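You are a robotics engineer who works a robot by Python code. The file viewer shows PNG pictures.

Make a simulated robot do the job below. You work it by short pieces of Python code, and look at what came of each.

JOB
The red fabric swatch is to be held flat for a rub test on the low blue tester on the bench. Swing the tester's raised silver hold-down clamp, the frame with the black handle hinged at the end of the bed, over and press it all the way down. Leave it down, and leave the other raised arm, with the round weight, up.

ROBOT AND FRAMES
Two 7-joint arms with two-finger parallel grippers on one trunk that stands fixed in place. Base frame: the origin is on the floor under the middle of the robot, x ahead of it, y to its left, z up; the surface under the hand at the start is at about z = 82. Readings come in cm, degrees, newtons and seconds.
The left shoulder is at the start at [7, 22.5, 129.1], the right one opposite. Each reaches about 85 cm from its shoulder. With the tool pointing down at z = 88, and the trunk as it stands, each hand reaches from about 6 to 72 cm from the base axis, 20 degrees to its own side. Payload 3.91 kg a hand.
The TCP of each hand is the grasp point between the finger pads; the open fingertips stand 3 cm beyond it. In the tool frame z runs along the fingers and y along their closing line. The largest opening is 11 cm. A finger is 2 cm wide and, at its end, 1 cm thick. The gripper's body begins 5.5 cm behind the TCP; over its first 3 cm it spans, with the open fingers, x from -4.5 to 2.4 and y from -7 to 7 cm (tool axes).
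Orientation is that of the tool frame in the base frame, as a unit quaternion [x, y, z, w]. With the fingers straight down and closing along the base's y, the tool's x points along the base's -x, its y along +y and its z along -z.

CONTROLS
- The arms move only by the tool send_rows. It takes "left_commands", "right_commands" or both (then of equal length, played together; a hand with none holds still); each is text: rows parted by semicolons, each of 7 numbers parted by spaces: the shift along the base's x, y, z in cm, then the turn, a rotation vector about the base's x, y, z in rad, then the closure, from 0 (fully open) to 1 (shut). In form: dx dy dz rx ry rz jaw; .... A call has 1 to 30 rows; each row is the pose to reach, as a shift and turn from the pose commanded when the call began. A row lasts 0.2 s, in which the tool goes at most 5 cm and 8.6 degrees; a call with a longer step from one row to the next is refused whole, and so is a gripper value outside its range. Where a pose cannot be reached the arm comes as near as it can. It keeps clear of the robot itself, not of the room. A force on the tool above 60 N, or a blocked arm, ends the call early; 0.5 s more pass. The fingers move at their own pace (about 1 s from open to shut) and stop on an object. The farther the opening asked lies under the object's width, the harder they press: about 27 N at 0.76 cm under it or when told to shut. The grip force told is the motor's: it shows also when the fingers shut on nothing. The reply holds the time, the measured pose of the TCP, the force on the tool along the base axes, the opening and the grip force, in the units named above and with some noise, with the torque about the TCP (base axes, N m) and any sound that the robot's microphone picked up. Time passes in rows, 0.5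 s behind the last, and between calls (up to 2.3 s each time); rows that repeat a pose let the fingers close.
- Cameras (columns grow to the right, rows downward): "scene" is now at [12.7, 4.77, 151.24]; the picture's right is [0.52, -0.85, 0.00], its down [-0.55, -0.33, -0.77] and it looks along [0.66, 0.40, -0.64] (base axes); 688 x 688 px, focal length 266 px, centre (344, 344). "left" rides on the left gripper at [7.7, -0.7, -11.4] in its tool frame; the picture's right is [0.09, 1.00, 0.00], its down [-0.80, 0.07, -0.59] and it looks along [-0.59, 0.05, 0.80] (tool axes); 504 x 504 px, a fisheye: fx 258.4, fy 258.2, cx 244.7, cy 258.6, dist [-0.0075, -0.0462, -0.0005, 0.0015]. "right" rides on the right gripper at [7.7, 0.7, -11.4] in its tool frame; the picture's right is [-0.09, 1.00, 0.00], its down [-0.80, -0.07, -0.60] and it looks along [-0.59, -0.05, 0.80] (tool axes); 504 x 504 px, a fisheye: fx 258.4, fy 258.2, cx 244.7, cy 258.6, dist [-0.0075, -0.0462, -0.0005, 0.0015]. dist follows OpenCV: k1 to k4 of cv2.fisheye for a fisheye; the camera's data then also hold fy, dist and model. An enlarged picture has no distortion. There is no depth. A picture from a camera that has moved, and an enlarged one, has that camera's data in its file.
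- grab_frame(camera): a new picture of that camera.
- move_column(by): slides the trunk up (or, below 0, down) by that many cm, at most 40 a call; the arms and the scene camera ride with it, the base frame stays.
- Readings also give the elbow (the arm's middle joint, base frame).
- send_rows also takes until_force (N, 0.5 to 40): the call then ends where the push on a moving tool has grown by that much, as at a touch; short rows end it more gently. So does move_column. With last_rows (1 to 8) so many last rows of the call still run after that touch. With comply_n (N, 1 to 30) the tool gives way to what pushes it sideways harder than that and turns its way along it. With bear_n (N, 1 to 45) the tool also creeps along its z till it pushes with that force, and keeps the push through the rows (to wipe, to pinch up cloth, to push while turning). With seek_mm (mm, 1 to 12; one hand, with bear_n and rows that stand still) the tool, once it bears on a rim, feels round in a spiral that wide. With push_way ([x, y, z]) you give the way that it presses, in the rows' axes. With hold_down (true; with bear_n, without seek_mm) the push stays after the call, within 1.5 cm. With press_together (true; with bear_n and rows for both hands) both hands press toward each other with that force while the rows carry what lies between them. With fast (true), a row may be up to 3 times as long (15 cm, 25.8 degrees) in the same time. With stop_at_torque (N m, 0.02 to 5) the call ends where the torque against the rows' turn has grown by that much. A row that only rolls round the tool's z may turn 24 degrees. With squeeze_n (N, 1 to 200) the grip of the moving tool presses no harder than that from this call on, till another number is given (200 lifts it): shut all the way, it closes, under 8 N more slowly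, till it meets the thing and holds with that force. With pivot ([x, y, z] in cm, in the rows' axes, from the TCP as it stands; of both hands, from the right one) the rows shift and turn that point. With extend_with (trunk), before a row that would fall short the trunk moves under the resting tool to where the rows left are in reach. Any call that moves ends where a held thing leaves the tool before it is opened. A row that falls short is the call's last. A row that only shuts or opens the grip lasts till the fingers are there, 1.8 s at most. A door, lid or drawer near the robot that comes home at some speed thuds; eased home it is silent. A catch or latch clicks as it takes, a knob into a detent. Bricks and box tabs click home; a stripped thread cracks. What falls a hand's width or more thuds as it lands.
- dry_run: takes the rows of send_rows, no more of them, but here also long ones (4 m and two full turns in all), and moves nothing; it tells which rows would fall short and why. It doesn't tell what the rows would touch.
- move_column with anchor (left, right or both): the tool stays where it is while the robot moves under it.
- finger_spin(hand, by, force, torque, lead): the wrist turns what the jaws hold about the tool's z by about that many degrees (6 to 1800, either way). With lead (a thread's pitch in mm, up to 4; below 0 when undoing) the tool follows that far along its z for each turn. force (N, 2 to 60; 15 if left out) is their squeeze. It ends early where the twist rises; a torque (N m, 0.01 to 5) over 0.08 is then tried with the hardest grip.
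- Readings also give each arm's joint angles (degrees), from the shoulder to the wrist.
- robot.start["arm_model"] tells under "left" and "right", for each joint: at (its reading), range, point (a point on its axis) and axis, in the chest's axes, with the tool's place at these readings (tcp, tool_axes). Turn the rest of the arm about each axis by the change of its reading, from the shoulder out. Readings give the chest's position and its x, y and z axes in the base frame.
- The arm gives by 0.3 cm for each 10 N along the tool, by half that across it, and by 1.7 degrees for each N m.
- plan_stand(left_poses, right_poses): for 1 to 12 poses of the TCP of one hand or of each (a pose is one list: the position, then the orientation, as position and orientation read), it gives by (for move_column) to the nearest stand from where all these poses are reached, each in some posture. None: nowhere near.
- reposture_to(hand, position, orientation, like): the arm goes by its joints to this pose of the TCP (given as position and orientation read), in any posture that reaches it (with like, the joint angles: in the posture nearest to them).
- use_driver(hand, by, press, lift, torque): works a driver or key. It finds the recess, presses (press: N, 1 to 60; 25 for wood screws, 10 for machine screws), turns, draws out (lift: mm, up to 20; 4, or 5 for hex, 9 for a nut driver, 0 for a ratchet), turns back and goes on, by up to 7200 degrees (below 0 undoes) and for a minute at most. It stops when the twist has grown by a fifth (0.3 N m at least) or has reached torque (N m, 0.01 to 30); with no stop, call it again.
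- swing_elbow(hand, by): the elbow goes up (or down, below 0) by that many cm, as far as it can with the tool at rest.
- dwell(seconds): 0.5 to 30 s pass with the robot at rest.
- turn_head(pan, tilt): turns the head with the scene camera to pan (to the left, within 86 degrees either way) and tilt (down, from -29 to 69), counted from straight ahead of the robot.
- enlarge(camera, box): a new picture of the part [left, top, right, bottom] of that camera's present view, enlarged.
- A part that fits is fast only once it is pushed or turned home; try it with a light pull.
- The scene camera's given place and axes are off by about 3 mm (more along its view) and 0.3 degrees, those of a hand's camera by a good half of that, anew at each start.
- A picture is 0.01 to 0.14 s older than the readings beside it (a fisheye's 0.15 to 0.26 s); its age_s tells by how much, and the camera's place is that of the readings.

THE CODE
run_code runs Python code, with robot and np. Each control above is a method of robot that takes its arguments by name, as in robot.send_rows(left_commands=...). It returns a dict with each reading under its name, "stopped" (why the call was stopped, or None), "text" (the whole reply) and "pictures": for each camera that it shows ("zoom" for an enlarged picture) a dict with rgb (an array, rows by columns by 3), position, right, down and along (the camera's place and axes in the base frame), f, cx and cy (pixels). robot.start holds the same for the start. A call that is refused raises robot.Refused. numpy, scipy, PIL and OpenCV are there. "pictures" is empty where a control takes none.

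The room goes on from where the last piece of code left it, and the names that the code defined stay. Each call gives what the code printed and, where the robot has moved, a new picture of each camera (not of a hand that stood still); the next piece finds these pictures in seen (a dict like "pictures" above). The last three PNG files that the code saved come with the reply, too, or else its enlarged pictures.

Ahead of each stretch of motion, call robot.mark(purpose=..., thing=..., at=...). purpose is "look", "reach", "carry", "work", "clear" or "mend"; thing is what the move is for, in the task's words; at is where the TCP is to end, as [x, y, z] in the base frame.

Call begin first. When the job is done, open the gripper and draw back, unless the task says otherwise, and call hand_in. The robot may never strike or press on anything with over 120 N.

Request:
begin()

```text
The code runs in /workdir/runs/start0.
time_s: 0.0
left_position: [27.86, 42.86, 120.72]
left_orientation: [0.0, 1.0, -0.001, 0.0]
left_ft_force: [-0.3, -0.7, -0.9]
left_ft_torque: [-0.03, 0.02, -0.02]
left_opening: 11.0
left_grasp_force: 0.0
left_joint angles: [29.9, 138.8, -19.2, 128.4, -75.4, 43.3, 112.8]
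left_elbow: [-2.28, 42.79, 148.86]
right_position: [43.68, 8.5, 125.37]
right_orientation: [-0.001, 1.0, -0.001, -0.001]
right_ft_force: [-0.1, -0.5, -0.9]
right_ft_torque: [0.02, 0.02, -0.04]
right_opening: 10.97
right_grasp_force: 0.1
right_joint angles: [135.8, -6.0, -105.6, 75.4, -83.7, 49.0, 167.7]
right_elbow: [28.06, -17.67, 149.93]
trunk travel left (down, up): [-78.6, 15.4]
chest position: [0.34, 0.29, 129.1]
chest axes: [[1.0, -0.0002, -0.0027], [0.0002, 1.0, -0.0022], [0.0027, 0.0022, 1.0]]
head pan, tilt: [31.3, 39.5]
at 0 s; pictures: scene, right, left
```

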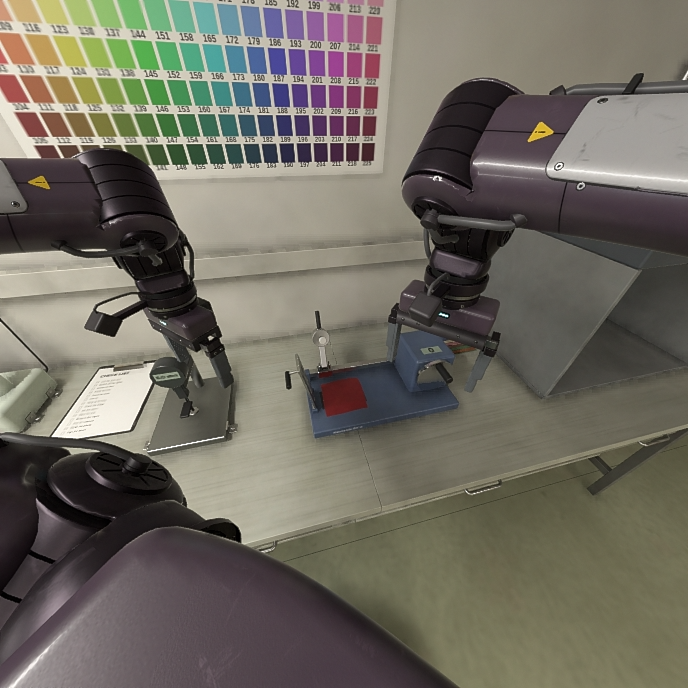

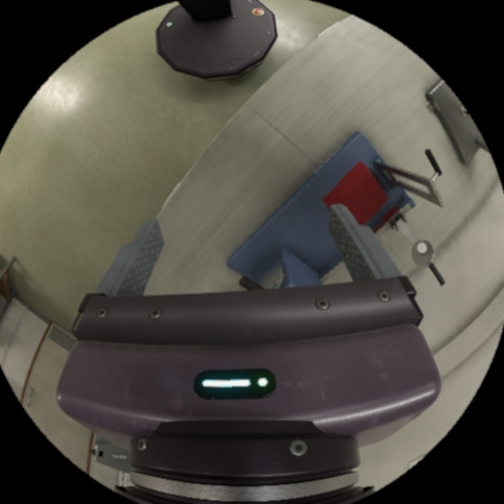

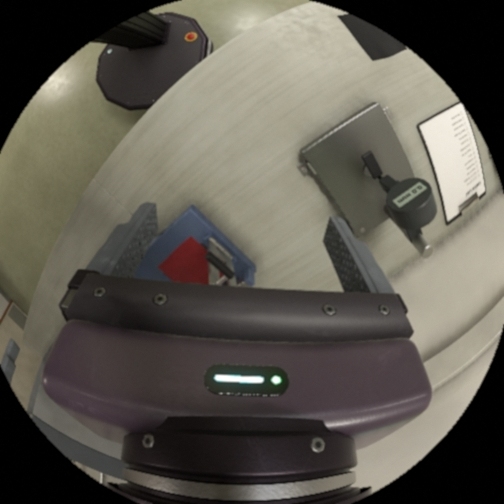

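```python
import numpy as np, cv2
from PIL import Image
S=robot.start
print(S.keys())
for k,v in S['pictures'].items():
    print(k,{a:b for a,b in v.items() if a!='rgb'})
z1=robot.enlarge(camera='scene',box=[270,300,400,430])['pictures']['zoom']
z2=robot.enlarge(camera='right',box=[320,120,470,290])['pictures']['zoom']
z3=robot.enlarge(camera='left',box=[150,190,270,310])['pictures']['zoom']
for z in (z1,z2,z3):
    print({a:b for a,b in z.items() if a!='rgb'}, z['rgb'].shape)
print(S['arm_model'])
```

```text
dict_keys(['stopped', 'text', 'time_s', 'left_position', 'left_orientation', 'left_ft_force', 'left_ft_torque', 'left_opening', 'left_grasp_force', 'left_joint angles', 'left_elbow', 'right_position', 'right_orientation', 'right_ft_force', 'right_ft_torque', 'right_opening', 'right_grasp_force', 'right_joint angles', 'right_elbow', 'trunk travel left (down, up)', 'chest position', 'chest axes', 'head pan, tilt', 'pictures', 'arm_model'])
scene {'position': array([ 12.7 ,   4.77, 151.24]), 'right': array([ 5.201e-01, -8.541e-01,  5.000e-04]), 'down': array([-0.5456, -0.3327, -0.7692]), 'along': array([ 0.6571,  0.3998, -0.639 ]), 'f': 265.9, 'cx': 344.0, 'cy': 344.0, 'age_s': 0.041}
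right {'position': array([ 35.8 ,   9.16, 136.71]), 'right': array([ 0.0891,  0.996 , -0.001 ]), 'down': array([ 0.8005, -0.0711,  0.5951]), 'along': array([ 0.5926, -0.0538, -0.8036]), 'f': 258.4, 'cx': 244.7, 'cy': 258.6, 'fy': 258.2, 'dist': array([-0.0075, -0.0462, -0.0005,  0.0015]), 'model': 'fisheye', 'age_s': 0.243}
left {'position': array([ 20.15,  42.17, 132.34]), 'right': array([-0.0873,  0.9962, -0.0011]), 'down': array([0.8015, 0.0709, 0.5938]), 'along': array([ 0.5916,  0.051 , -0.8046]), 'f': 258.4, 'cx': 244.7, 'cy': 258.6, 'fy': 258.2, 'dist': array([-0.0075, -0.0462, -0.0005,  0.0015]), 'model': 'fisheye', 'age_s': 0.213}
{'position': array([ 12.7 ,   4.77, 151.24]), 'right': array([ 5.201e-01, -8.541e-01,  5.000e-04]), 'down': array([-0.5456, -0.3327, -0.7692]), 'along': array([ 0.6571,  0.3998, -0.639 ]), 'f': 1407.3, 'cx': 391.6, 'cy': 232.9, 'age_s': 0.041} (688, 688, 3)
{'position': array([ 35.8 ,   9.16, 136.71]), 'right': array([ 0.0891,  0.996 , -0.001 ]), 'down': array([ 0.8005, -0.0711,  0.5951]), 'along': array([ 0.5926, -0.0538, -0.8036]), 'f': 358.0, 'cx': -108.2, 'cy': 408.1, 'age_s': 0.243} (504, 504, 3)
{'position': array([ 20.15,  42.17, 132.34]), 'right': array([-0.0873,  0.9962, -0.0011]), 'down': array([0.8015, 0.0709, 0.5938]), 'along': array([ 0.5916,  0.051 , -0.8046]), 'f': 1009.8, 'cx': 400.4, 'cy': 289.4, 'age_s': 0.213} (504, 504, 3)
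{'left': {'at': [29.92, 138.75, -19.16, 128.38, -75.42, 43.29, 112.78], 'range': [[-66.0, 170.0], [-23.0, 147.0], [-147.0, 147.0], [2.0, 144.0], [-84.0, 84.0], [-115.0, 115.0], [-172.0, 172.0]], 'point': [[6.65, 15.22, 0.07], [6.65, 22.22, 0.09], [3.26, 28.14, 5.96], [-2.8, 42.45, 20.22], [25.11, 37.64, 16.47], [27.13, 42.4, 11.03], [27.15, 42.42, 5.53]], 'axis': [[0.0, -1.0, -0.0022], [0.8654, -0.0011, 0.5011], [0.3768, -0.6579, -0.6521], [0.028, 0.7118, -0.7019], [-0.2795, -0.6686, -0.6892], [-0.9218, 0.3877, -0.0023], [-0.004, -0.0035, 1.0]], 'slides': [False, False, False, False, False, False, False], 'tcp': [27.2, 42.47, -7.97], 'tool_axes': [[-1.0, 0.0006, -0.004], [0.0006, 1.0, 0.0035], [0.004, 0.0035, -1.0]]}, 'right': {'at': [135.79, -5.99, -105.57, 75.38, -83.66, 48.96, 167.7], 'range': [[-66.0, 170.0], [-23.0, 147.0], [-147.0, 147.0], [2.0, 144.0], [-84.0, 84.0], [-115.0, 115.0], [-172.0, 172.0]], 'point': [[6.65, -15.78, 0.0], [6.65, -22.78, -0.01], [12.87, -21.86, 6.42], [27.64, -17.78, 20.92], [37.28, 9.11, 20.5], [42.83, 7.92, 15.6], [42.86, 7.94, 10.1]], 'axis': [[0.0, -1.0, -0.0022], [0.7187, 0.0015, -0.6954], [0.6916, 0.1028, 0.715], [-0.7118, 0.2655, 0.6503], [0.6381, -0.1425, 0.7566], [0.2131, 0.977, 0.0043], [0.0045, 0.0034, -1.0]], 'slides': [False, False, False, False, False, False, False], 'tcp': [42.92, 7.98, -3.4], 'tool_axes': [[-1.0, 0.0001, -0.0045], [0.0001, 1.0, 0.0034], [0.0045, 0.0034, -1.0]]}}
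at 0 s; pictures: 002_zoom.png, 003_zoom.png, 004_zoom.png
```

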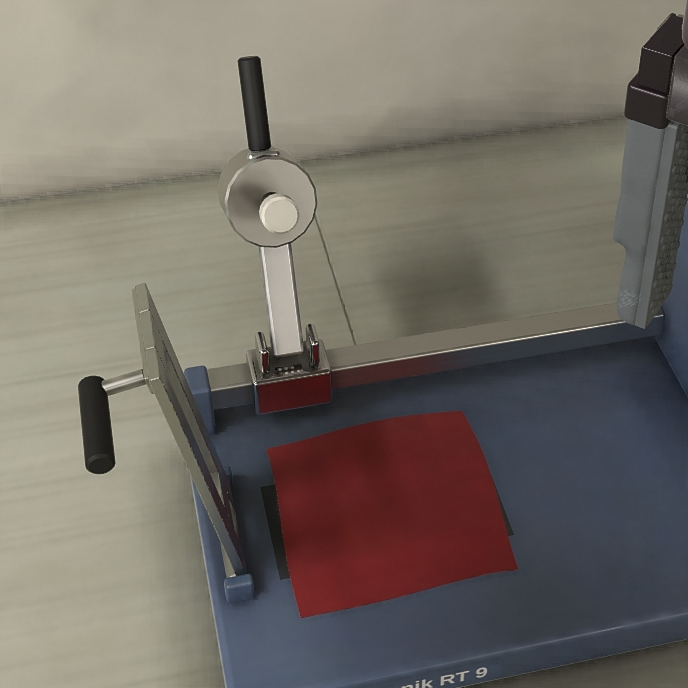

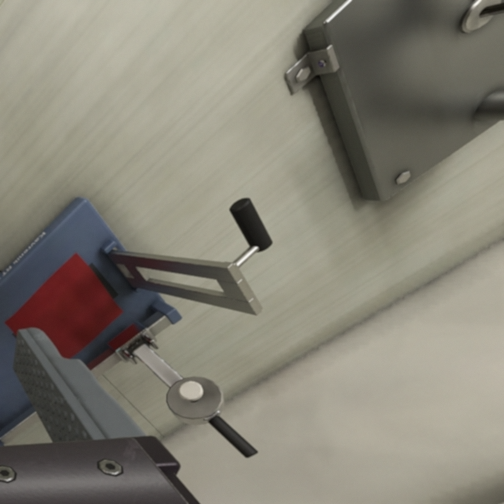

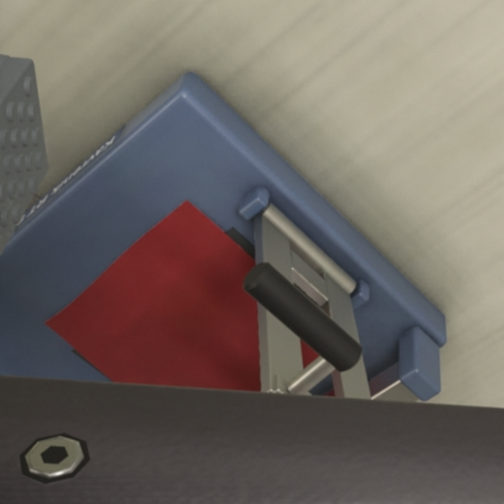

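```python
z4=robot.enlarge(camera='scene',box=[274,348,346,420])['pictures']['zoom']
z5=robot.enlarge(camera='right',box=[365,135,450,220])['pictures']['zoom']
z6=robot.enlarge(camera='left',box=[195,225,262,292])['pictures']['zoom']
for z in (z4,z5,z6):
    print({a:b for a,b in z.items() if a!='rgb'}, z['rgb'].shape)
```

```text
{'position': array([ 12.7 ,   4.77, 151.24]), 'right': array([ 5.201e-01, -8.541e-01,  5.000e-04]), 'down': array([-0.5456, -0.3327, -0.7692]), 'along': array([ 0.6571,  0.3998, -0.639 ]), 'f': 2540.9, 'cx': 668.9, 'cy': -38.2, 'age_s': 0.041} (688, 688, 3)
{'position': array([ 35.8 ,   9.16, 136.71]), 'right': array([ 0.0891,  0.996 , -0.001 ]), 'down': array([ 0.8005, -0.0711,  0.5951]), 'along': array([ 0.5926, -0.0538, -0.8036]), 'f': 670.1, 'cx': -341.5, 'cy': 561.1, 'age_s': 0.243} (504, 504, 3)
{'position': array([ 20.15,  42.17, 132.34]), 'right': array([-0.0873,  0.9962, -0.0011]), 'down': array([0.8015, 0.0709, 0.5938]), 'along': array([ 0.5916,  0.051 , -0.8046]), 'f': 1880.2, 'cx': 372.8, 'cy': 252.3, 'age_s': 0.213} (504, 504, 3)
at 0 s; pictures: 005_zoom.png, 006_zoom.png, 007_zoom.png
```

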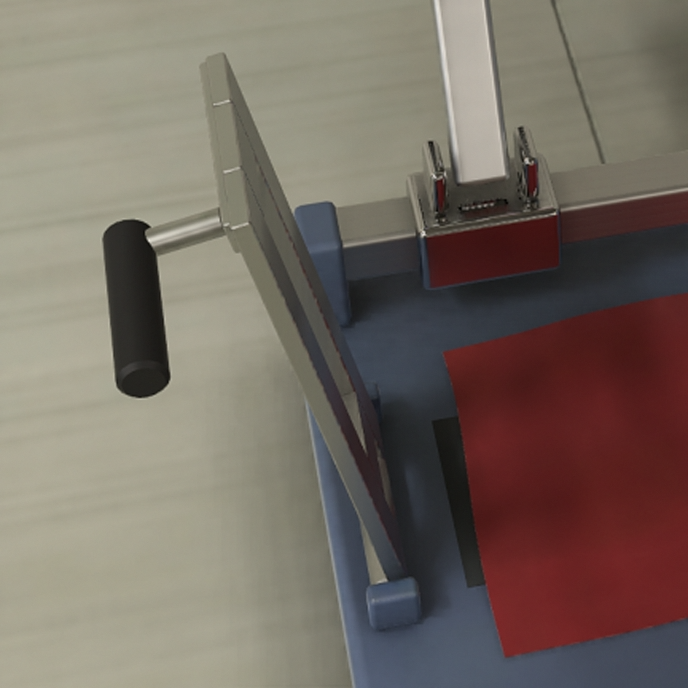

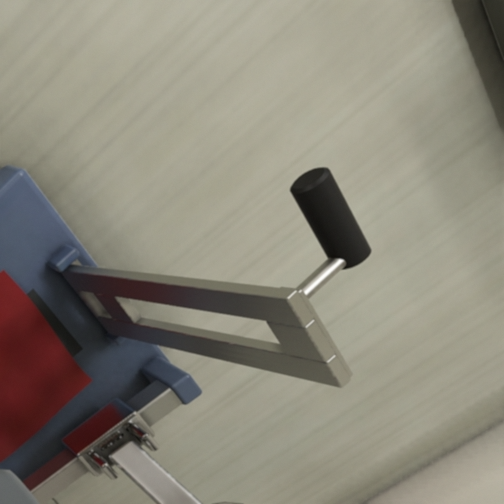

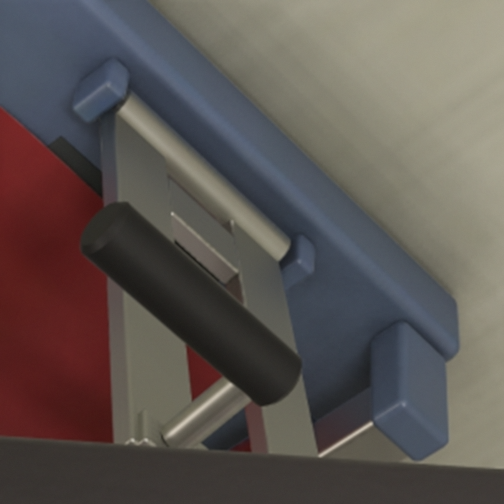

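```python
def ray(p,u,v):
    if p.get('model')=='fisheye':
        K=np.array([[p['f'],0,p['cx']],[0,p['fy'],p['cy']],[0,0,1.]])
        x,y=cv2.fisheye.undistortPoints(np.array([[[u,v]]],float),K,np.array(p['dist'],float))[0,0]
    else:
        x=(u-p['cx'])/p['f'];y=(v-p['cy'])/p.get('fy',p['f'])
    d=x*np.array(p['right'])+y*np.array(p['down'])+np.array(p['along'])
    return np.array(p['position'],float),d/np.linalg.norm(d)
def tri(*obs):
    A=np.zeros((3,3));b=np.zeros(3);R=[ray(*o) for o in obs]
    for o,d in R:
        M=np.eye(3)-np.outer(d,d);A+=M;b+=M@o
    X=np.linalg.solve(A,b)
    return X,[round(float(np.linalg.norm(np.cross(X-o,d))),2) for o,d in R]
def onz(p,u,v,z):
    o,d=ray(p,u,v);return o+d*(z-o[2])/d[2]
def proj(p,X):
    X=np.atleast_2d(np.array(X,float))-np.array(p['position'])
    c=np.stack([X@np.array(p['right']),X@np.array(p['down']),X@np.array(p['along'])],1)
    if p.get('model')=='fisheye':
        r=np.hypot(c[:,0],c[:,1]);th=np.arctan2(r,c[:,2]);k=p['dist']
        td=th*(1+k[0]*th**2+k[1]*th**4+k[2]*th**6+k[3]*th**8)
        return np.stack([p['cx']+p['f']*td*c[:,0]/r,p['cy']+p['fy']*td*c[:,1]/r],1)
    return np.stack([p['cx']+p['f']*c[:,0]/c[:,2],p['cy']+p['f']*c[:,1]/c[:,2]],1)
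np.set_printoptions(precision=2,suppress=True)
P={}
P['h_near']=tri((z4,143,380),(z5,310,180),(z6,106,228))
P['h_far']=tri((z4,127,237),(z5,352,255),(z6,277,380))
P['post_base']=tri((z4,222,221),(z5,300,295),(z6,168,437))
P['fr_near_top']=tri((z4,240,224),(z5,295,291))
P['fr_far_top']=tri((z4,214,55),(z5,346,381))
P['lug_near']=tri((z4,393,590),(z5,64,256),(z6,100,85))
P['bed_corner']=tri((z2,81,199),(z3,187,78))
P['sw_nl']=tri((z1,302,617),(z2,77,254),(z3,188,201))
P['sw_nr']=tri((z1,517,569),(z2,6,323),(z3,47,323))
P['sw_fl']=tri((z1,268,449),(z2,122,312))
P['pillar']=tri((z4,318,222),(z5,186,388),(z6,424,428))
P['w_tip']=tri((z1,249,60),(z2,254,453))
P['w_finger']=tri((z1,280,214),(z2,191,391))
for k,v in P.items(): print(k,v)
```

```text
h_near (array([ 42.7 ,  38.71, 101.4 ]), [0.08, 0.04, 0.06])
h_far (array([ 46.31,  42.35, 101.45]), [0.06, 0.1, 0.1])
post_base (array([ 47.76,  40.14, 102.  ]), [0.08, 0.05, 0.03])
fr_near_top (array([ 47.37,  39.2 , 102.67]), [0.02, 0.02])
fr_far_top (array([ 52.5 ,  44.31, 102.4 ]), [0.02, 0.02])
lug_near (array([49.13, 36.79, 86.  ]), [0.27, 0.18, 0.14])
bed_corner (array([43.69, 32.99, 83.17]), [0.13, 0.13])
sw_nl (array([49.99, 33.13, 84.97]), [0.18, 0.16, 0.07])
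sw_nr (array([59.13, 24.45, 85.06]), [0.27, 0.18, 0.1])
sw_fl (array([59.75, 42.53, 83.69]), [0.04, 0.04])
pillar (array([58.97, 47.07, 88.4 ]), [0.06, 0.18, 0.12])
w_tip (array([ 68.3 ,  48.41, 106.28]), [0.11, 0.11])
w_finger (array([ 62.8 ,  42.74, 100.82]), [0.1, 0.1])
at 0 s; pictures: none, as the robot has not moved
```

```python
sc=S['pictures']['scene']
z7=robot.enlarge(camera='scene',box=[290,300,480,460])['pictures']['zoom']
z8=robot.enlarge(camera='scene',box=[304,382,336,418])['pictures']['zoom']
z9=robot.enlarge(camera='right',box=[364,150,400,186])['pictures']['zoom']
ang=np.radians(45)
a=np.array([np.cos(ang),np.sin(ang),0]);b=np.array([np.sin(ang),-np.cos(ang),0]);Z=np.array([0,0,1.])
for k,v in P.items(): print(k,np.array([v[0]@b,v[0]@a,v[0][2]]))
```

```text
h_near [  2.82  57.56 101.4 ]
h_far [  2.8   62.69 101.45]
post_base [  5.39  62.16 102.  ]
fr_near_top [  5.77  61.22 102.67]
fr_far_top [  5.79  68.45 102.4 ]
lug_near [ 8.73 60.75 86.  ]
bed_corner [ 7.57 54.22 83.17]
sw_nl [11.92 58.77 84.97]
sw_nr [24.53 59.1  85.06]
sw_fl [12.18 72.32 83.69]
pillar [ 8.41 74.98 88.4 ]
w_tip [ 14.06  82.53 106.28]
w_finger [ 14.19  74.62 100.82]
at 0 s; pictures: 008_zoom.png, 009_zoom.png, 010_zoom.png
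```

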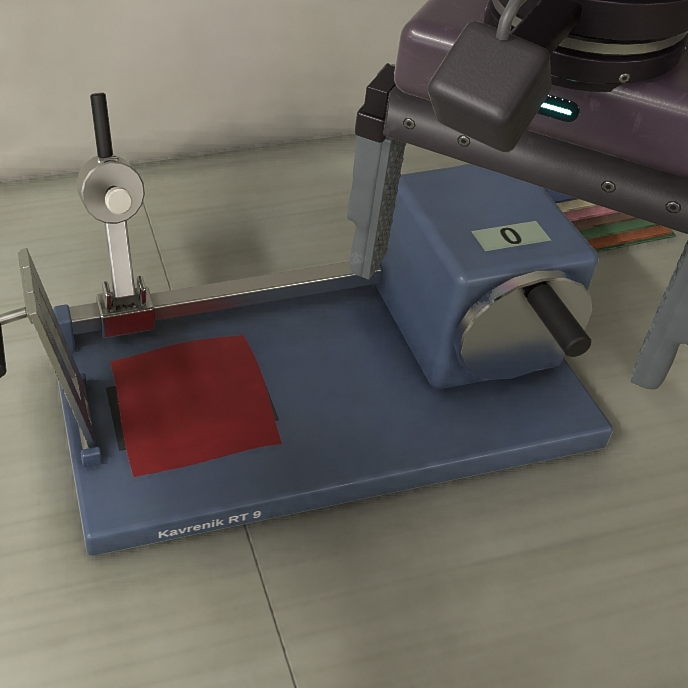

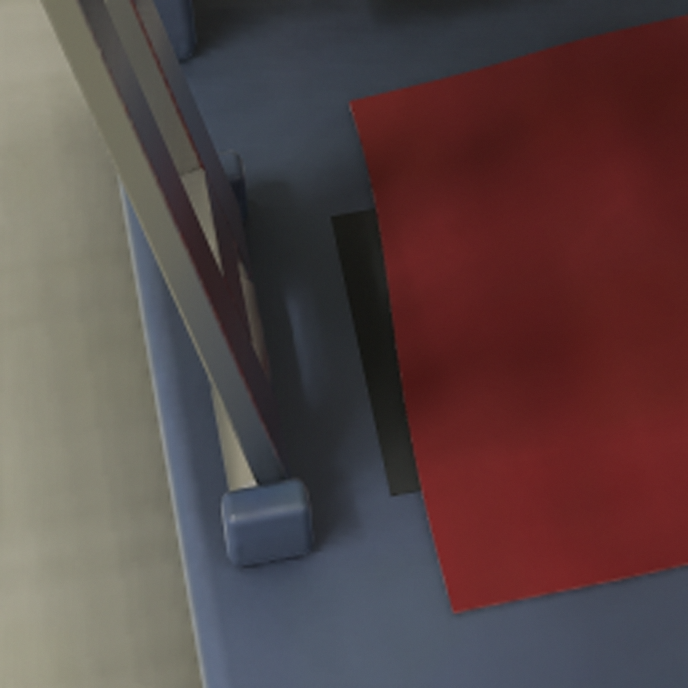

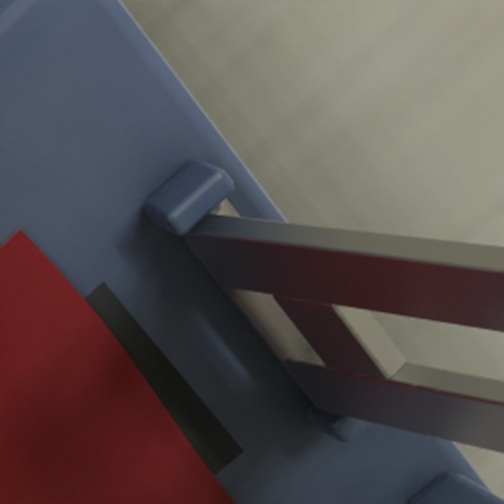

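```python
def T(X): X=np.array(X);return np.array([X@b,X@a,X[2]])
def W(bb,aa,zz): return bb*b+aa*a+zz*Z
Q={}
Q['pad_n']=tri((z8,390,495),(z9,104,283),(z6,61,137))
Q['pad_f']=tri((z8,331,217),(z9,243,451))
Q['lugtop']=tri((z8,266,498),(z9,202,199),(z6,100,102))
Q['sw_nl']=tri((z8,453,613),(z9,20,230),(z3,188,201))
Q['frame_low_under']=tri((z8,286,477),(z9,186,235))
Q['bedc']=tri((z7,90,537),(z3,187,92),(z5,19,174))
for k,v in Q.items(): print(k,v,T(v[0]))
for zz in (84.5,85,85.3,85.6):
    print(zz,T(onz(z6,124,103,zz)),T(onz(z6,283,251,zz)))
for uv in [(90,537),(611,428),(437,388),(281,443),(246,336),(111,359),(133,476)]:
    print(uv,T(onz(z7,*uv,84.7)))
```

```text
pad_n (array([51.4 , 35.54, 85.  ]), [0.2, 0.11, 0.1]) [11.21 61.47 85.  ]
pad_f (array([56.83, 41.05, 83.9 ]), [0.01, 0.01]) [11.16 69.21 83.9 ]
lugtop (array([49.23, 36.82, 86.35]), [0.1, 0.09, 0.07]) [ 8.78 60.85 86.35]
sw_nl (array([49.89, 33.09, 84.94]), [0.2, 0.1, 0.12]) [11.88 58.67 84.94]
frame_low_under (array([50.48, 37.41, 84.99]), [0.11, 0.11]) [ 9.24 62.15 84.99]
bedc (array([43.87, 33.15, 84.23]), [0.12, 0.05, 0.1]) [ 7.58 54.46 84.23]
84.5 [ 9.29 62.06 84.5 ] [ 9.3  69.22 84.5 ]
85 [ 9.03 61.88 85.  ] [ 9.04 68.96 85.  ]
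85.3 [ 8.88 61.76 85.3 ] [ 8.89 68.8  85.3 ]
85.6 [ 8.72 61.65 85.6 ] [ 8.73 68.64 85.6 ]
(90, 537) [ 7.45 54.22 84.7 ]
(611, 428) [52.24 54.01 84.7 ]
(437, 388) [39.67 61.57 84.7 ]
(281, 443) [24.41 59.16 84.7 ]
(246, 336) [24.91 71.6  84.7 ]
(111, 359) [12.12 71.76 84.7 ]
(133, 476) [11.71 58.88 84.7 ]
at 0 s; pictures: none, as the robot has not moved
```

```python
from scipy.spatial.transform import Rotation as Rot, Slerp
lf=S['pictures']['left']
print('gauge dial',T(tri((sc,170,372),(lf,410,203))[0]))
def Rtool(tilt):
    t=np.radians(tilt)
    z=np.sin(t)*b-np.cos(t)*Z;x=-a;y=np.cross(z,x)
    return Rot.from_matrix(np.stack([x,y,z],1))
HB,HZ=8.8,85.4
hv=np.array([2.81-HB,101.42-HZ]);HR=np.linalg.norm(hv);PH0=np.degrees(np.arctan2(hv[1],hv[0]))
print(HR,PH0)
AG=59.5;OFF=1.3;TILT0=40
def handle(ph): return W(HB+HR*np.cos(np.radians(ph)),AG,HZ+HR*np.sin(np.radians(ph)))
def pose(ph,tilt,back=0):
    R=Rtool(tilt);return handle(ph)-(OFF+back)*R.as_matrix()[:,2],R
cmd=[np.array(S['left_position'],float),Rot.from_quat(S['left_orientation'])]
def rows(poses,base=None):
    base=base or cmd
    out=[]
    for p,R,j in poses:
        d=p-base[0];rv=(R*base[1].inv()).as_rotvec()
        out.append(' '.join(f'{x:.4f}' for x in [*d,*rv,j]))
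    return '; '.join(out)
for TILT0 in (40,25):
    L=[(*pose(PH0,TILT0,6),0.6),(*pose(PH0,TILT0,0),0.6)]
    for s in np.linspace(0.1,1,10): L.append((*pose(PH0-100*s,TILT0*(1-s)),1))
    print(TILT0,robot.dry_run(left_commands=rows(L))['text'])
    print([l[0] for l in L])
```

```text
gauge dial [-26.12  68.59 102.7 ]
17.103230688966335 110.50115295463
40 every row is in reach
[array([ 40.74,  43.4 , 107.01]), array([ 43.47,  40.68, 102.42]), array([ 45.55,  38.59, 103.27]), array([ 47.7 ,  36.44, 103.61]), array([ 49.86,  34.29, 103.42]), array([ 51.96,  32.19, 102.71]), array([ 53.94,  30.21, 101.51]), array([55.73, 28.41, 99.85]), array([57.3 , 26.85, 97.78]), array([58.59, 25.56, 95.37]), array([59.56, 24.59, 92.69]), array([60.19, 23.96, 89.82])]
25 every row is in reach
[array([ 41.88,  42.27, 108.04]), array([ 43.67,  40.47, 102.6 ]), array([ 45.74,  38.41, 103.42]), array([ 47.88,  36.27, 103.72]), array([ 50.01,  34.13, 103.51]), array([ 52.09,  32.05, 102.78]), array([ 54.05,  30.09, 101.56]), array([55.83, 28.32, 99.88]), array([57.37, 26.77, 97.8 ]), array([58.64, 25.51, 95.38]), array([59.58, 24.56, 92.69]), array([60.19, 23.96, 89.82])]
at 0 s; pictures: scene
```

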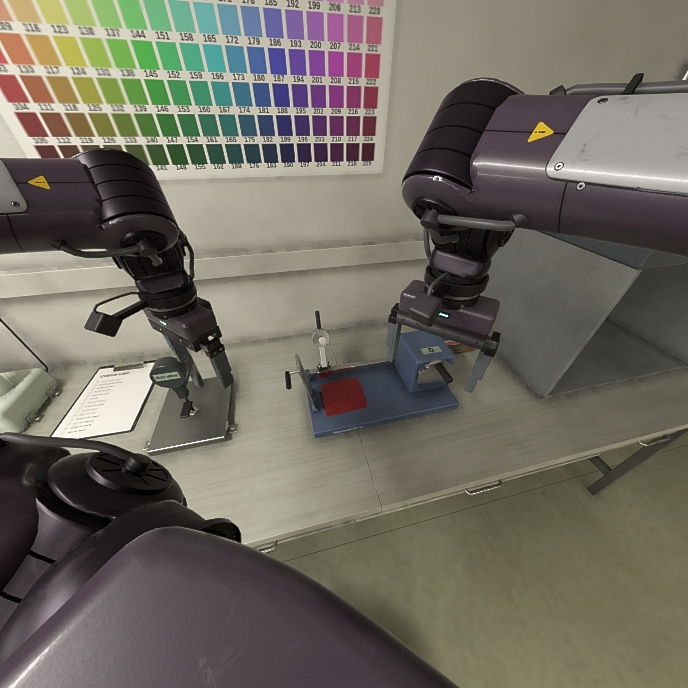

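```python
TILT0=40
def interp(p1,R1,j0,j1,n):
    sl=Slerp([0,1],Rot.concatenate([cmd[1],R1]));out=[]
    for i in range(1,n+1):
        t=i/n;s=t*t*(3-2*t)
        out.append((cmd[0]+(p1-cmd[0])*s,sl(s),j0+(j1-j0)*t))
    return out
def send(L,**kw):
    r=robot.send_rows(left_commands=rows(L),**kw)
    print(r['text'])
    if r['stopped'] is None and not ('comply_n' in kw or 'bear_n' in kw):
        cmd[0]=L[-1][0].copy();cmd[1]=L[-1][1]
    else:
        cmd[0]=np.array(r['left_position'],float);cmd[1]=Rot.from_quat(r['left_orientation'])
    return r
p,R=pose(PH0,TILT0,5)
L=interp(p,R,0,0.6,12)
print(robot.dry_run(left_commands=rows(L))['text'])
robot.mark(purpose='reach',thing="black handle of the hold-down clamp",at=[float(x) for x in pose(PH0,TILT0)[0]])
r=send(L)
```

```text
every row is in reach
time_s: 3.5
left_position: [41.19, 42.93, 106.45]
left_orientation: [-0.36, 0.869, -0.314, 0.13]
left_ft_force: [0.3, -0.5, -0.2]
left_ft_torque: [-0.03, 0.0, 0.02]
left_opening: 4.4
left_grasp_force: 0.0
left_joint angles: [47.4, 112.0, -63.6, 114.2, -35.7, 29.3, 153.9]
left_elbow: [0.38, 50.74, 136.18]
right_position: [43.68, 8.52, 125.35]
right_orientation: [-0.001, 1.0, -0.001, -0.001]
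right_ft_force: [-0.5, 0.3, 0.4]
right_ft_torque: [0.02, 0.03, 0.01]
right_opening: 10.97
right_grasp_force: 0.0
right_joint angles: [135.8, -5.9, -105.5, 75.5, -83.7, 48.9, 167.7]
right_elbow: [28.01, -17.67, 150.13]
left joints allow a turn about the tool's z of: [360.0, -20.0]
trunk travel left (down, up): [-78.6, 15.4]
chest position: [0.4, 0.38, 129.16]
chest axes: [[1.0, 0.0, -0.003], [0.0, 1.0, -0.0027], [0.003, 0.0027, 1.0]]
head pan, tilt: [31.4, 39.5]
at 4 s; pictures: scene, left
```

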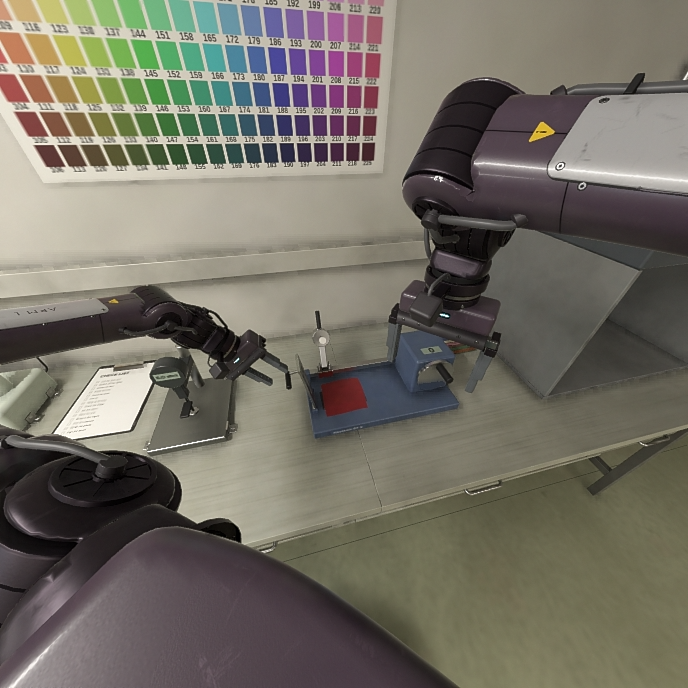

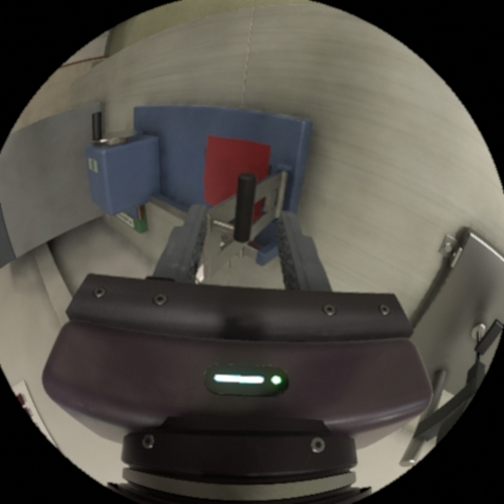

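```python
y1=robot.enlarge(camera='left',box=[180,150,320,290])['pictures']['zoom']
y2=robot.enlarge(camera='scene',box=[235,335,325,425])['pictures']['zoom']
def over(p,pts,name):
    im=p['rgb'].copy();im=cv2.resize(im,None,fx=2,fy=2,interpolation=cv2.INTER_CUBIC)
    for X in pts:
        u,v=proj(p,X)[0]*2
        cv2.drawMarker(im,(int(round(u)),int(round(v))),(0,255,0),cv2.MARKER_CROSS,14,1)
    Image.fromarray(im).save(name)
pts=[P[k][0] for k in ('h_near','h_far','post_base','fr_near_top','fr_far_top')]+[W(HB,61.6,HZ),W(HB,68.7,HZ),Q['lugtop'][0],handle(PH0)]
over(y1,pts,'o1.png');over(y2,pts,'o2.png')
```

```text
at 4 s; pictures: o1.png, o2.png
```

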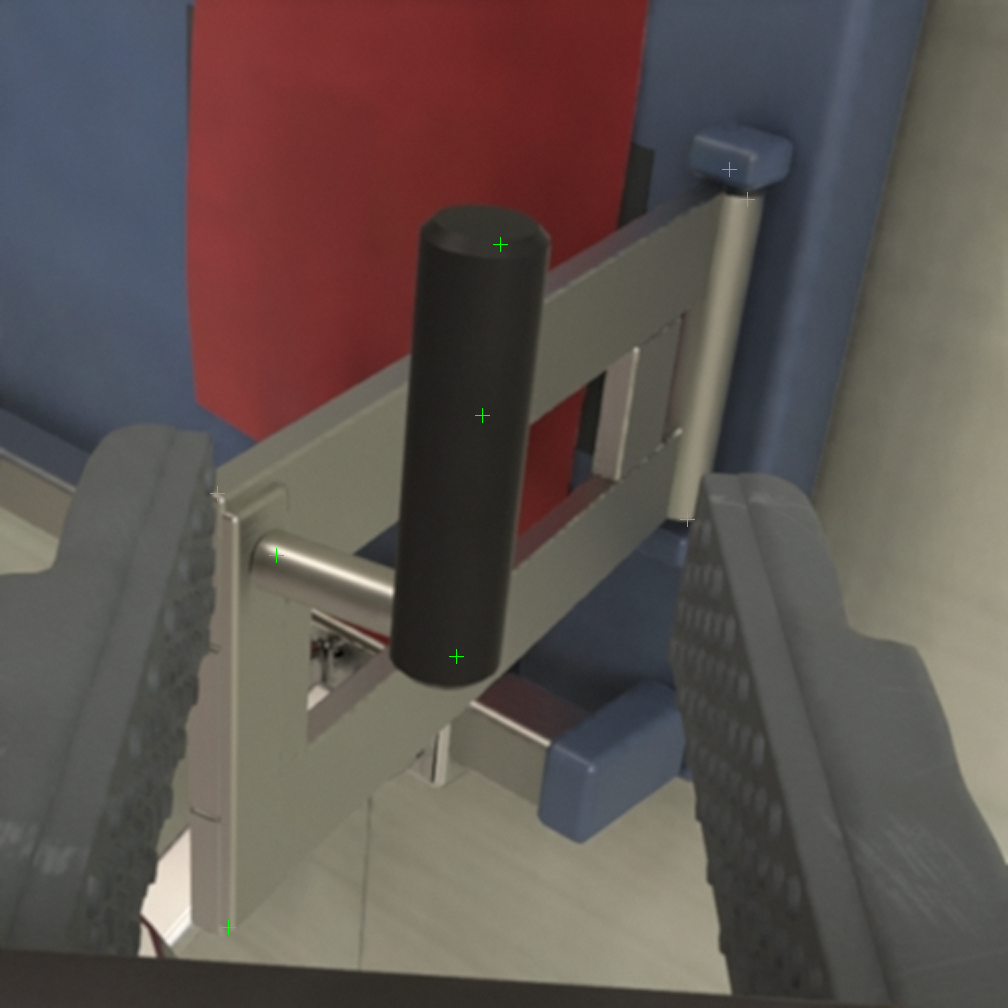

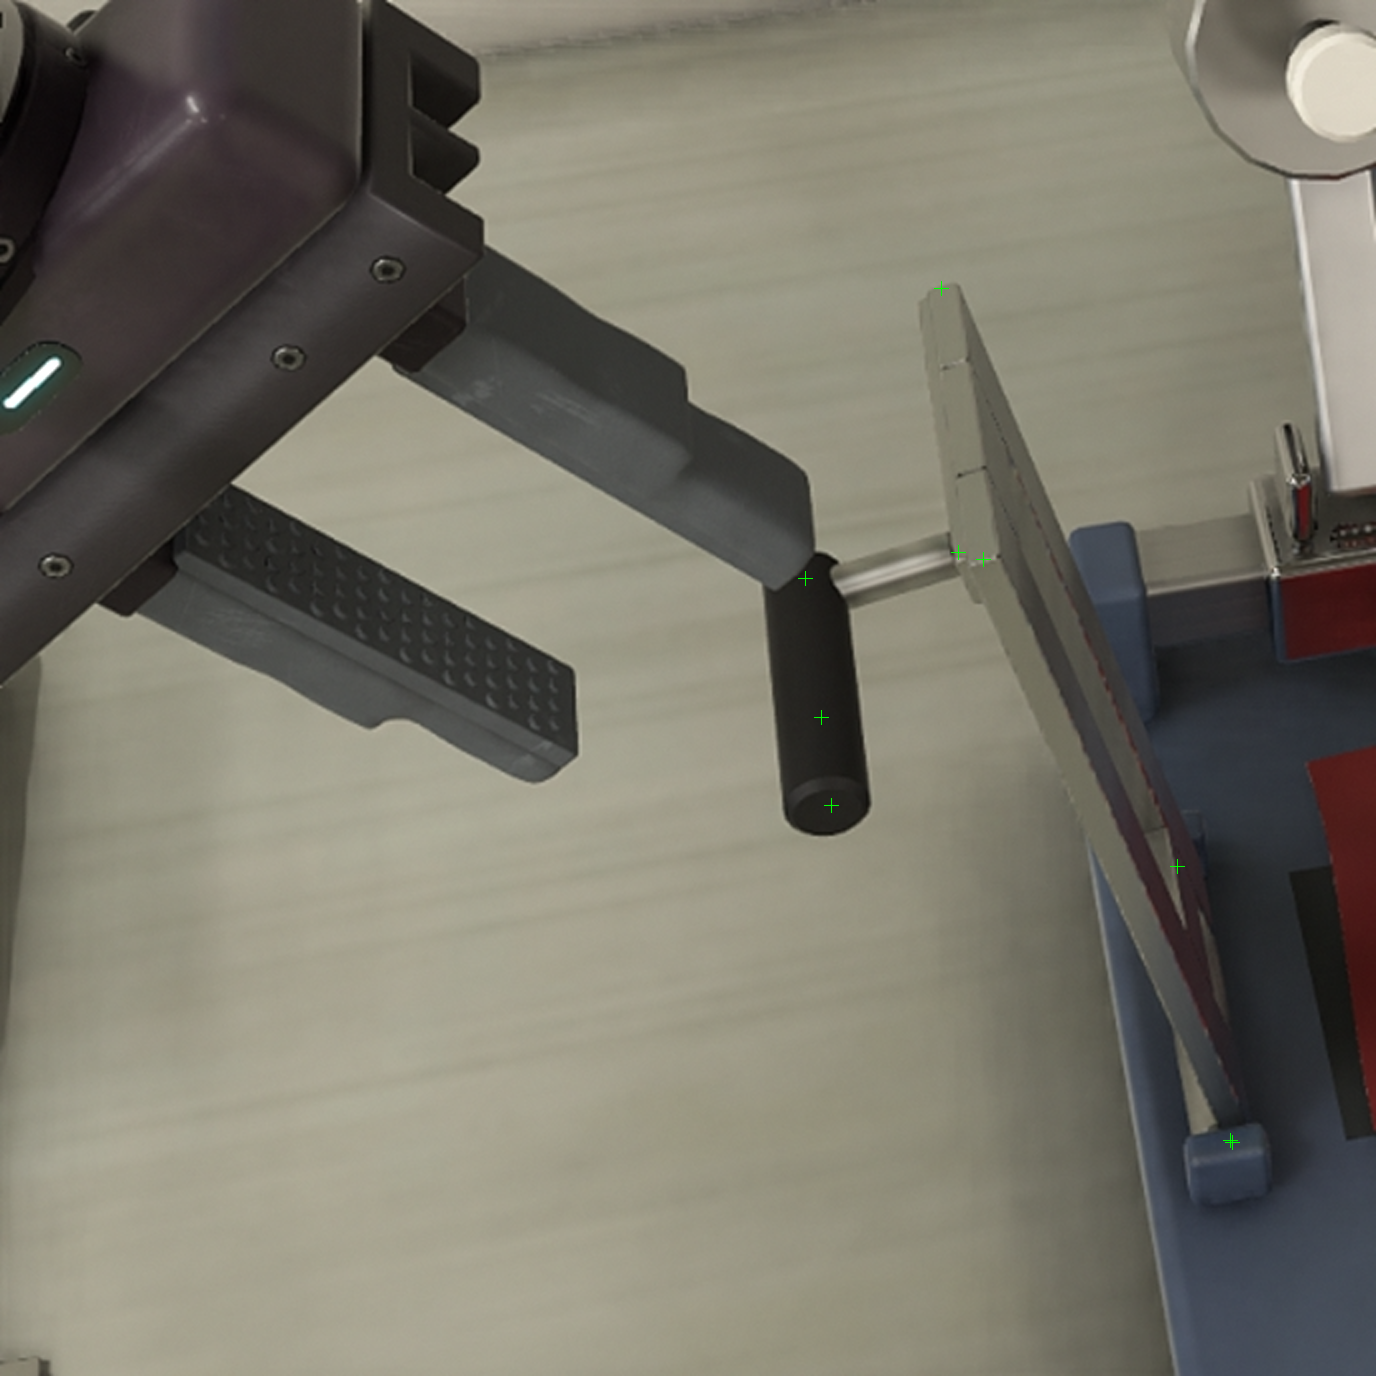

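```python
U={}
U['h_near']=tri((y1,485/2,224/2),(z5,310,180),(z6,106,228),(z4,143,380))
U['h_near2']=tri((y1,485/2,224/2),(z5,310,180))
U['h_far']=tri((y1,445/2,660/2),(z5,352,255),(z6,277,380),(z4,127,237))
U['bar_n']=tri((y1,741/2,195/2),(z6,124,103))
U['bar_f']=tri((y1,683/2,515/2),(z6,283,251))
U['pad_n']=tri((y1,656/2,149/2),(z8,390,495),(z9,104,283),(z6,61,137))
U['lugtop']=tri((y1,722/2,163/2),(z8,266,498),(z9,202,199),(z6,100,102))
U['pillar']=tri((y1,566/2,790/2),(z4,318,222),(z5,186,388),(z6,412,420))
for k,v in U.items(): print(k,v,T(v[0]))
for zz in (85,85.3,85.6):
    print(zz,T(onz(y1,741/2,195/2,zz)),T(onz(y1,683/2,515/2,zz)))
```

```text
h_near (array([ 42.63,  38.6 , 101.53]), [0.12, 0.08, 0.11, 0.1]) [  2.85  57.44 101.53]
h_near2 (array([ 42.66,  38.5 , 101.56]), [0.03, 0.03]) [  2.94  57.38 101.56]
h_far (array([ 46.3 ,  42.32, 101.52]), [0.1, 0.13, 0.08, 0.08]) [  2.81  62.67 101.52]
bar_n (array([47.77, 37.74, 88.75]), [0.0, 0.0]) [ 7.09 60.47 88.75]
bar_f (array([55.09, 42.3 , 85.08]), [0.06, 0.06]) [ 9.04 68.87 85.08]
pad_n (array([51.33, 35.47, 85.12]), [0.09, 0.2, 0.14, 0.1]) [11.21 61.38 85.12]
lugtop (array([49.19, 36.75, 86.48]), [0.09, 0.12, 0.09, 0.08]) [ 8.79 60.77 86.48]
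pillar (array([58.54, 46.58, 88.95]), [0.16, 0.13, 0.09, 0.19]) [ 8.45 74.33 88.95]
85 [ 9.17 61.7  85.  ] [ 9.14 68.88 85.  ]
85.3 [ 9.01 61.6  85.3 ] [ 8.97 68.71 85.3 ]
85.6 [ 8.84 61.5  85.6 ] [ 8.81 68.54 85.6 ]
at 4 s; pictures: none, as the robot has not moved
```

```python
HB,HZ=8.85,85.5
hv=np.array([2.88-HB,101.53-HZ]);HR=np.linalg.norm(hv);PH0=np.degrees(np.arctan2(hv[1],hv[0]));AG=59.4
print(HR,PH0)
p,R=pose(PH0,TILT0,0)
L=interp(p,R,0.6,0.68,5)+[(p,R,1.0)]
r=send(L,squeeze_n=10)
```

```text
17.105607267793797 110.4266741959308
time_s: 7.3
left_position: [43.1, 40.71, 102.42]
left_orientation: [-0.359, 0.869, -0.316, 0.129]
left_ft_force: [-1.2, -0.4, 0.4]
left_ft_torque: [0.0, -0.07, -0.09]
left_opening: 1.36
left_grasp_force: 8.2
left_joint angles: [45.1, 104.8, -65.2, 112.4, -33.3, 23.3, 153.7]
left_elbow: [3.24, 52.26, 133.8]
right_position: [43.7, 8.51, 125.34]
right_orientation: [-0.001, 1.0, -0.001, -0.001]
right_ft_force: [-0.7, 0.2, 0.6]
right_ft_torque: [0.02, -0.01, 0.0]
right_opening: 10.97
right_grasp_force: 0.0
right_joint angles: [135.8, -5.9, -105.5, 75.5, -83.7, 49.0, 167.7]
right_elbow: [28.01, -17.67, 150.13]
left joints allow a turn about the tool's z of: [360.0, -20.0]
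trunk travel left (down, up): [-78.6, 15.4]
chest position: [0.4, 0.38, 129.16]
chest axes: [[1.0, 0.0, -0.003], [0.0, 1.0, -0.0027], [0.003, 0.0027, 1.0]]
head pan, tilt: [31.4, 39.5]
at 7 s; pictures: scene, left
```

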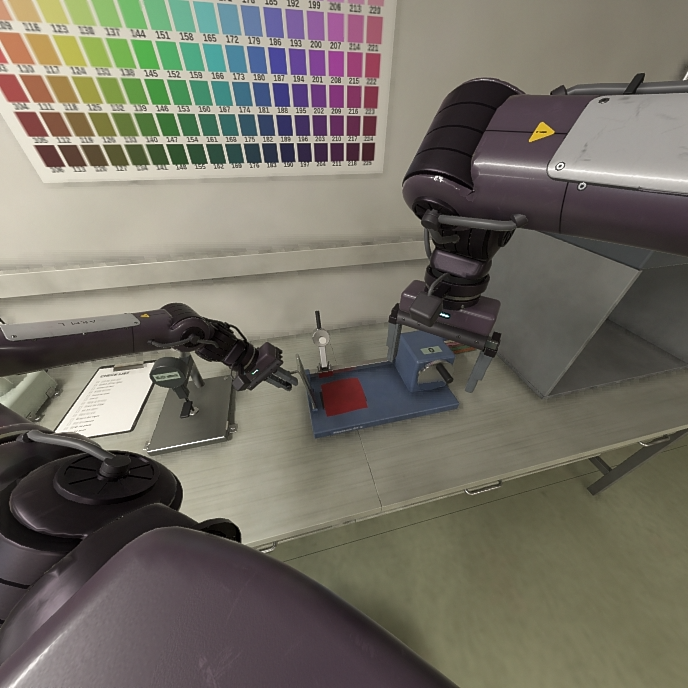

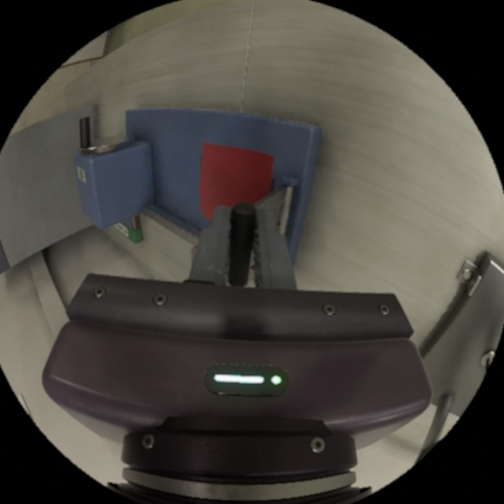

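```python
print(cmd[0],T(cmd[0]),T(r['left_position']))
e=robot.enlarge(camera='left',box=[180,160,320,300]);y3=e['pictures']['zoom']
print(e['text'])
y4=robot.enlarge(camera='scene',box=[250,340,330,420])['pictures']['zoom']
y5=robot.enlarge(camera='right',box=[365,125,465,225])['pictures']['zoom']
```

```text
[ 43.45  40.56 102.53] [  2.04  59.4  102.53] [  1.69  59.26 102.42]
3.32 times; it has an f, cx and cy of its own
at 7 s; pictures: 021_zoom.png, 022_zoom.png, 023_zoom.png
```

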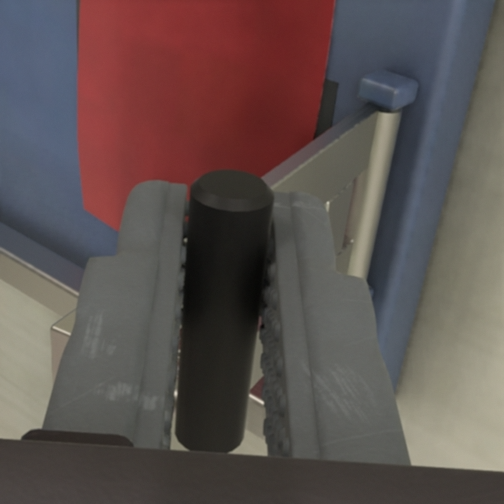

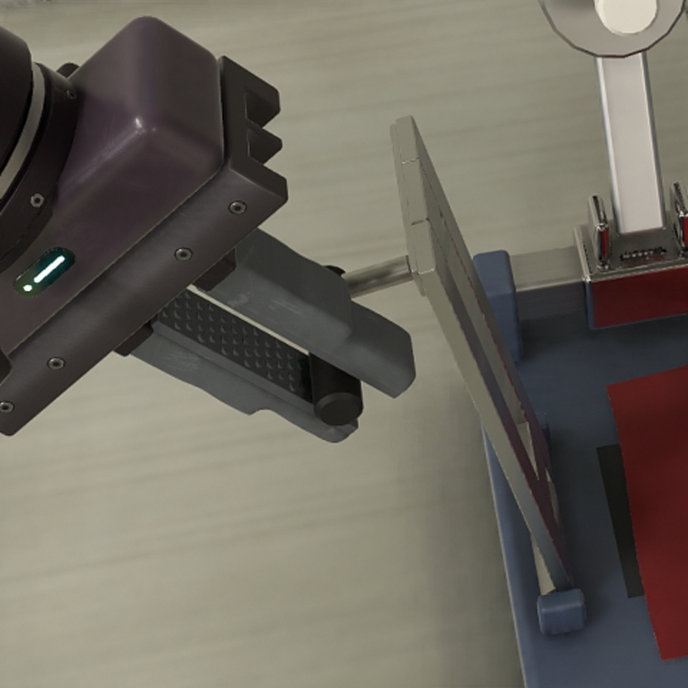

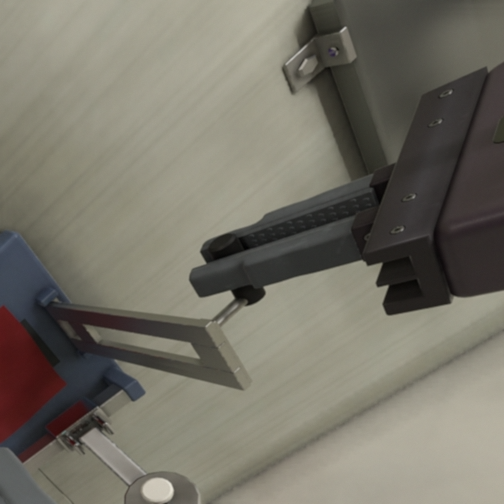

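```python
h=tri((y3,232,186),(y4,338,408),(y5,225,243));print(h,T(h[0]))
h=tri((y4,338,408),(y5,225,243));print(h,T(h[0]))
h=tri((z4,143,380),(z5,310,180));print(h,T(h[0]))
print(T(tri((y4,429,271),(y5,211,325))[0]),T(P['fr_near_top'][0]))
Rm=Rot.from_quat(r['left_orientation'])
print('tcp from cam',y3['position']-Rm.apply([7.7,-0.7,-11.4]), seen['left']['position']-Rm.apply([7.7,-0.7,-11.4]))
print('start', S['pictures']['left']['position']-Rot.from_quat(S['left_orientation']).apply([7.7,-0.7,-11.4]),S['left_position'])
print('pre',y1['position']-Rtool(40).apply([7.7,-0.7,-11.4]))
print(e.keys())
g=robot.grab_frame(camera='left');print(g['text'],g.keys())
```

```text
(array([ 42.76,  38.65, 101.57]), [0.05, 0.11, 0.11]) [  2.91  57.56 101.57]
(array([ 42.94,  39.01, 101.13]), [0.04, 0.04]) [  2.78  57.94 101.13]
(array([ 42.78,  38.91, 101.12]), [0.01, 0.01]) [  2.73  57.76 101.12]
[  5.91  61.68 102.31] [  5.77  61.22 102.67]
tcp from cam [ 43.3   40.54 102.49] [ 43.3   40.54 102.49]
start [ 27.85  42.85 120.94] [27.86, 42.86, 120.72]
pre [ 41.16  42.71 106.56]
dict_keys(['stopped', 'text', '3.32 times; it has an f, cx and cy of its own', 'pictures'])
taken dict_keys(['stopped', 'text', 'taken', 'pictures'])
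at 7 s; pictures: none, as the robot has not moved
```

```python
def arc(d): # d: degrees swung so far
    return pose(PH0-d,TILT0*max(0,1-d/95))
robot.mark(purpose='work',thing="hold-down clamp",at=[float(x) for x in arc(100)[0]])
n=20;L=[]
for i in range(1,n+1):
    t=i/n;s=t*t*(3-2*t);L.append((*arc(78*s),1.0))
r=send(L)
print(T(cmd[0]),T(r['left_position']))
```

```text
time_s: 11.7
left_position: [58.26, 25.56, 95.76]
left_orientation: [-0.382, 0.922, -0.056, 0.022]
left_ft_force: [0.7, -0.1, -8.7]
left_ft_torque: [0.0, 0.0, 0.02]
left_opening: 1.36
left_grasp_force: 8.9
left_joint angles: [78.7, 42.0, -83.9, 72.8, -79.2, -5.9, 164.2]
left_elbow: [30.29, 41.07, 124.91]
right_position: [43.79, 8.61, 125.35]
right_orientation: [-0.001, 1.0, -0.001, -0.001]
right_ft_force: [0.9, 0.5, -0.2]
right_ft_torque: [0.01, 0.0, -0.02]
right_opening: 10.97
right_grasp_force: 0.1
right_joint angles: [136.0, -5.9, -105.1, 75.9, -83.8, 48.9, 168.1]
right_elbow: [27.96, -17.38, 150.09]
left joints allow a turn about the tool's z of: [360.0, -10.0]
trunk travel left (down, up): [-78.6, 15.4]
chest position: [0.64, 0.36, 129.09]
chest axes: [[1.0, -0.0003, -0.0057], [0.0002, 1.0, -0.002], [0.0057, 0.002, 1.0]]
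head pan, tilt: [31.4, 39.5]
[23.13 59.4  95.96] [23.12 59.27 95.76]
at 12 s; pictures: scene, left
```

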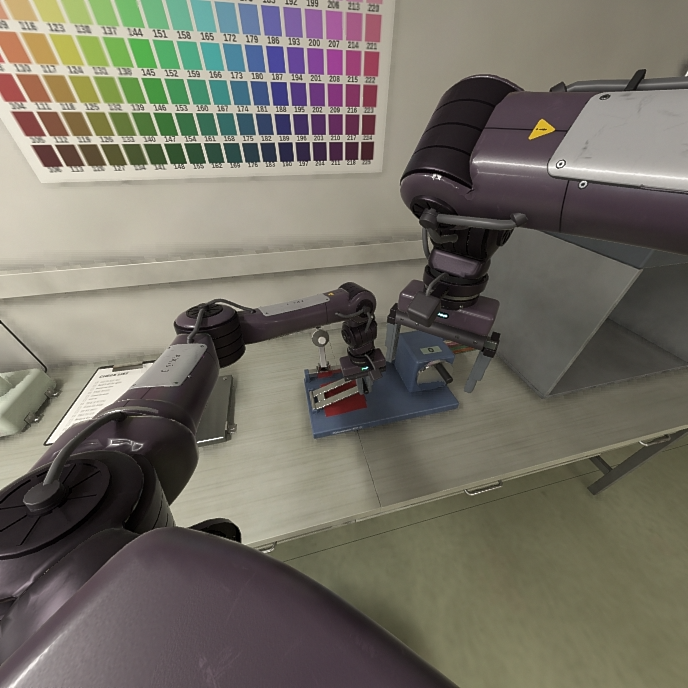

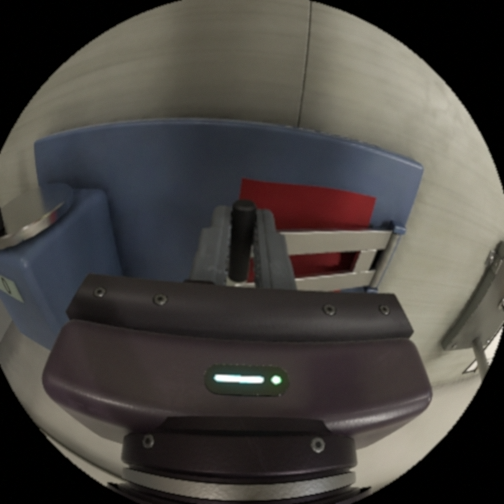

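```python
y6=robot.enlarge(camera='left',box=[180,160,320,300])['pictures']['zoom']
y7=robot.enlarge(camera='scene',box=[295,320,405,430])['pictures']['zoom']
y8=robot.enlarge(camera='right',box=[290,120,430,260])['pictures']['zoom']
L=[(*arc(d),1.0) for d in np.linspace(80,104,13)]
print(robot.dry_run(left_commands=rows(L))['text'])
```

```text
every row is in reach
at 12 s; pictures: scene, 027_zoom.png, 028_zoom.png, 029_zoom.png
```

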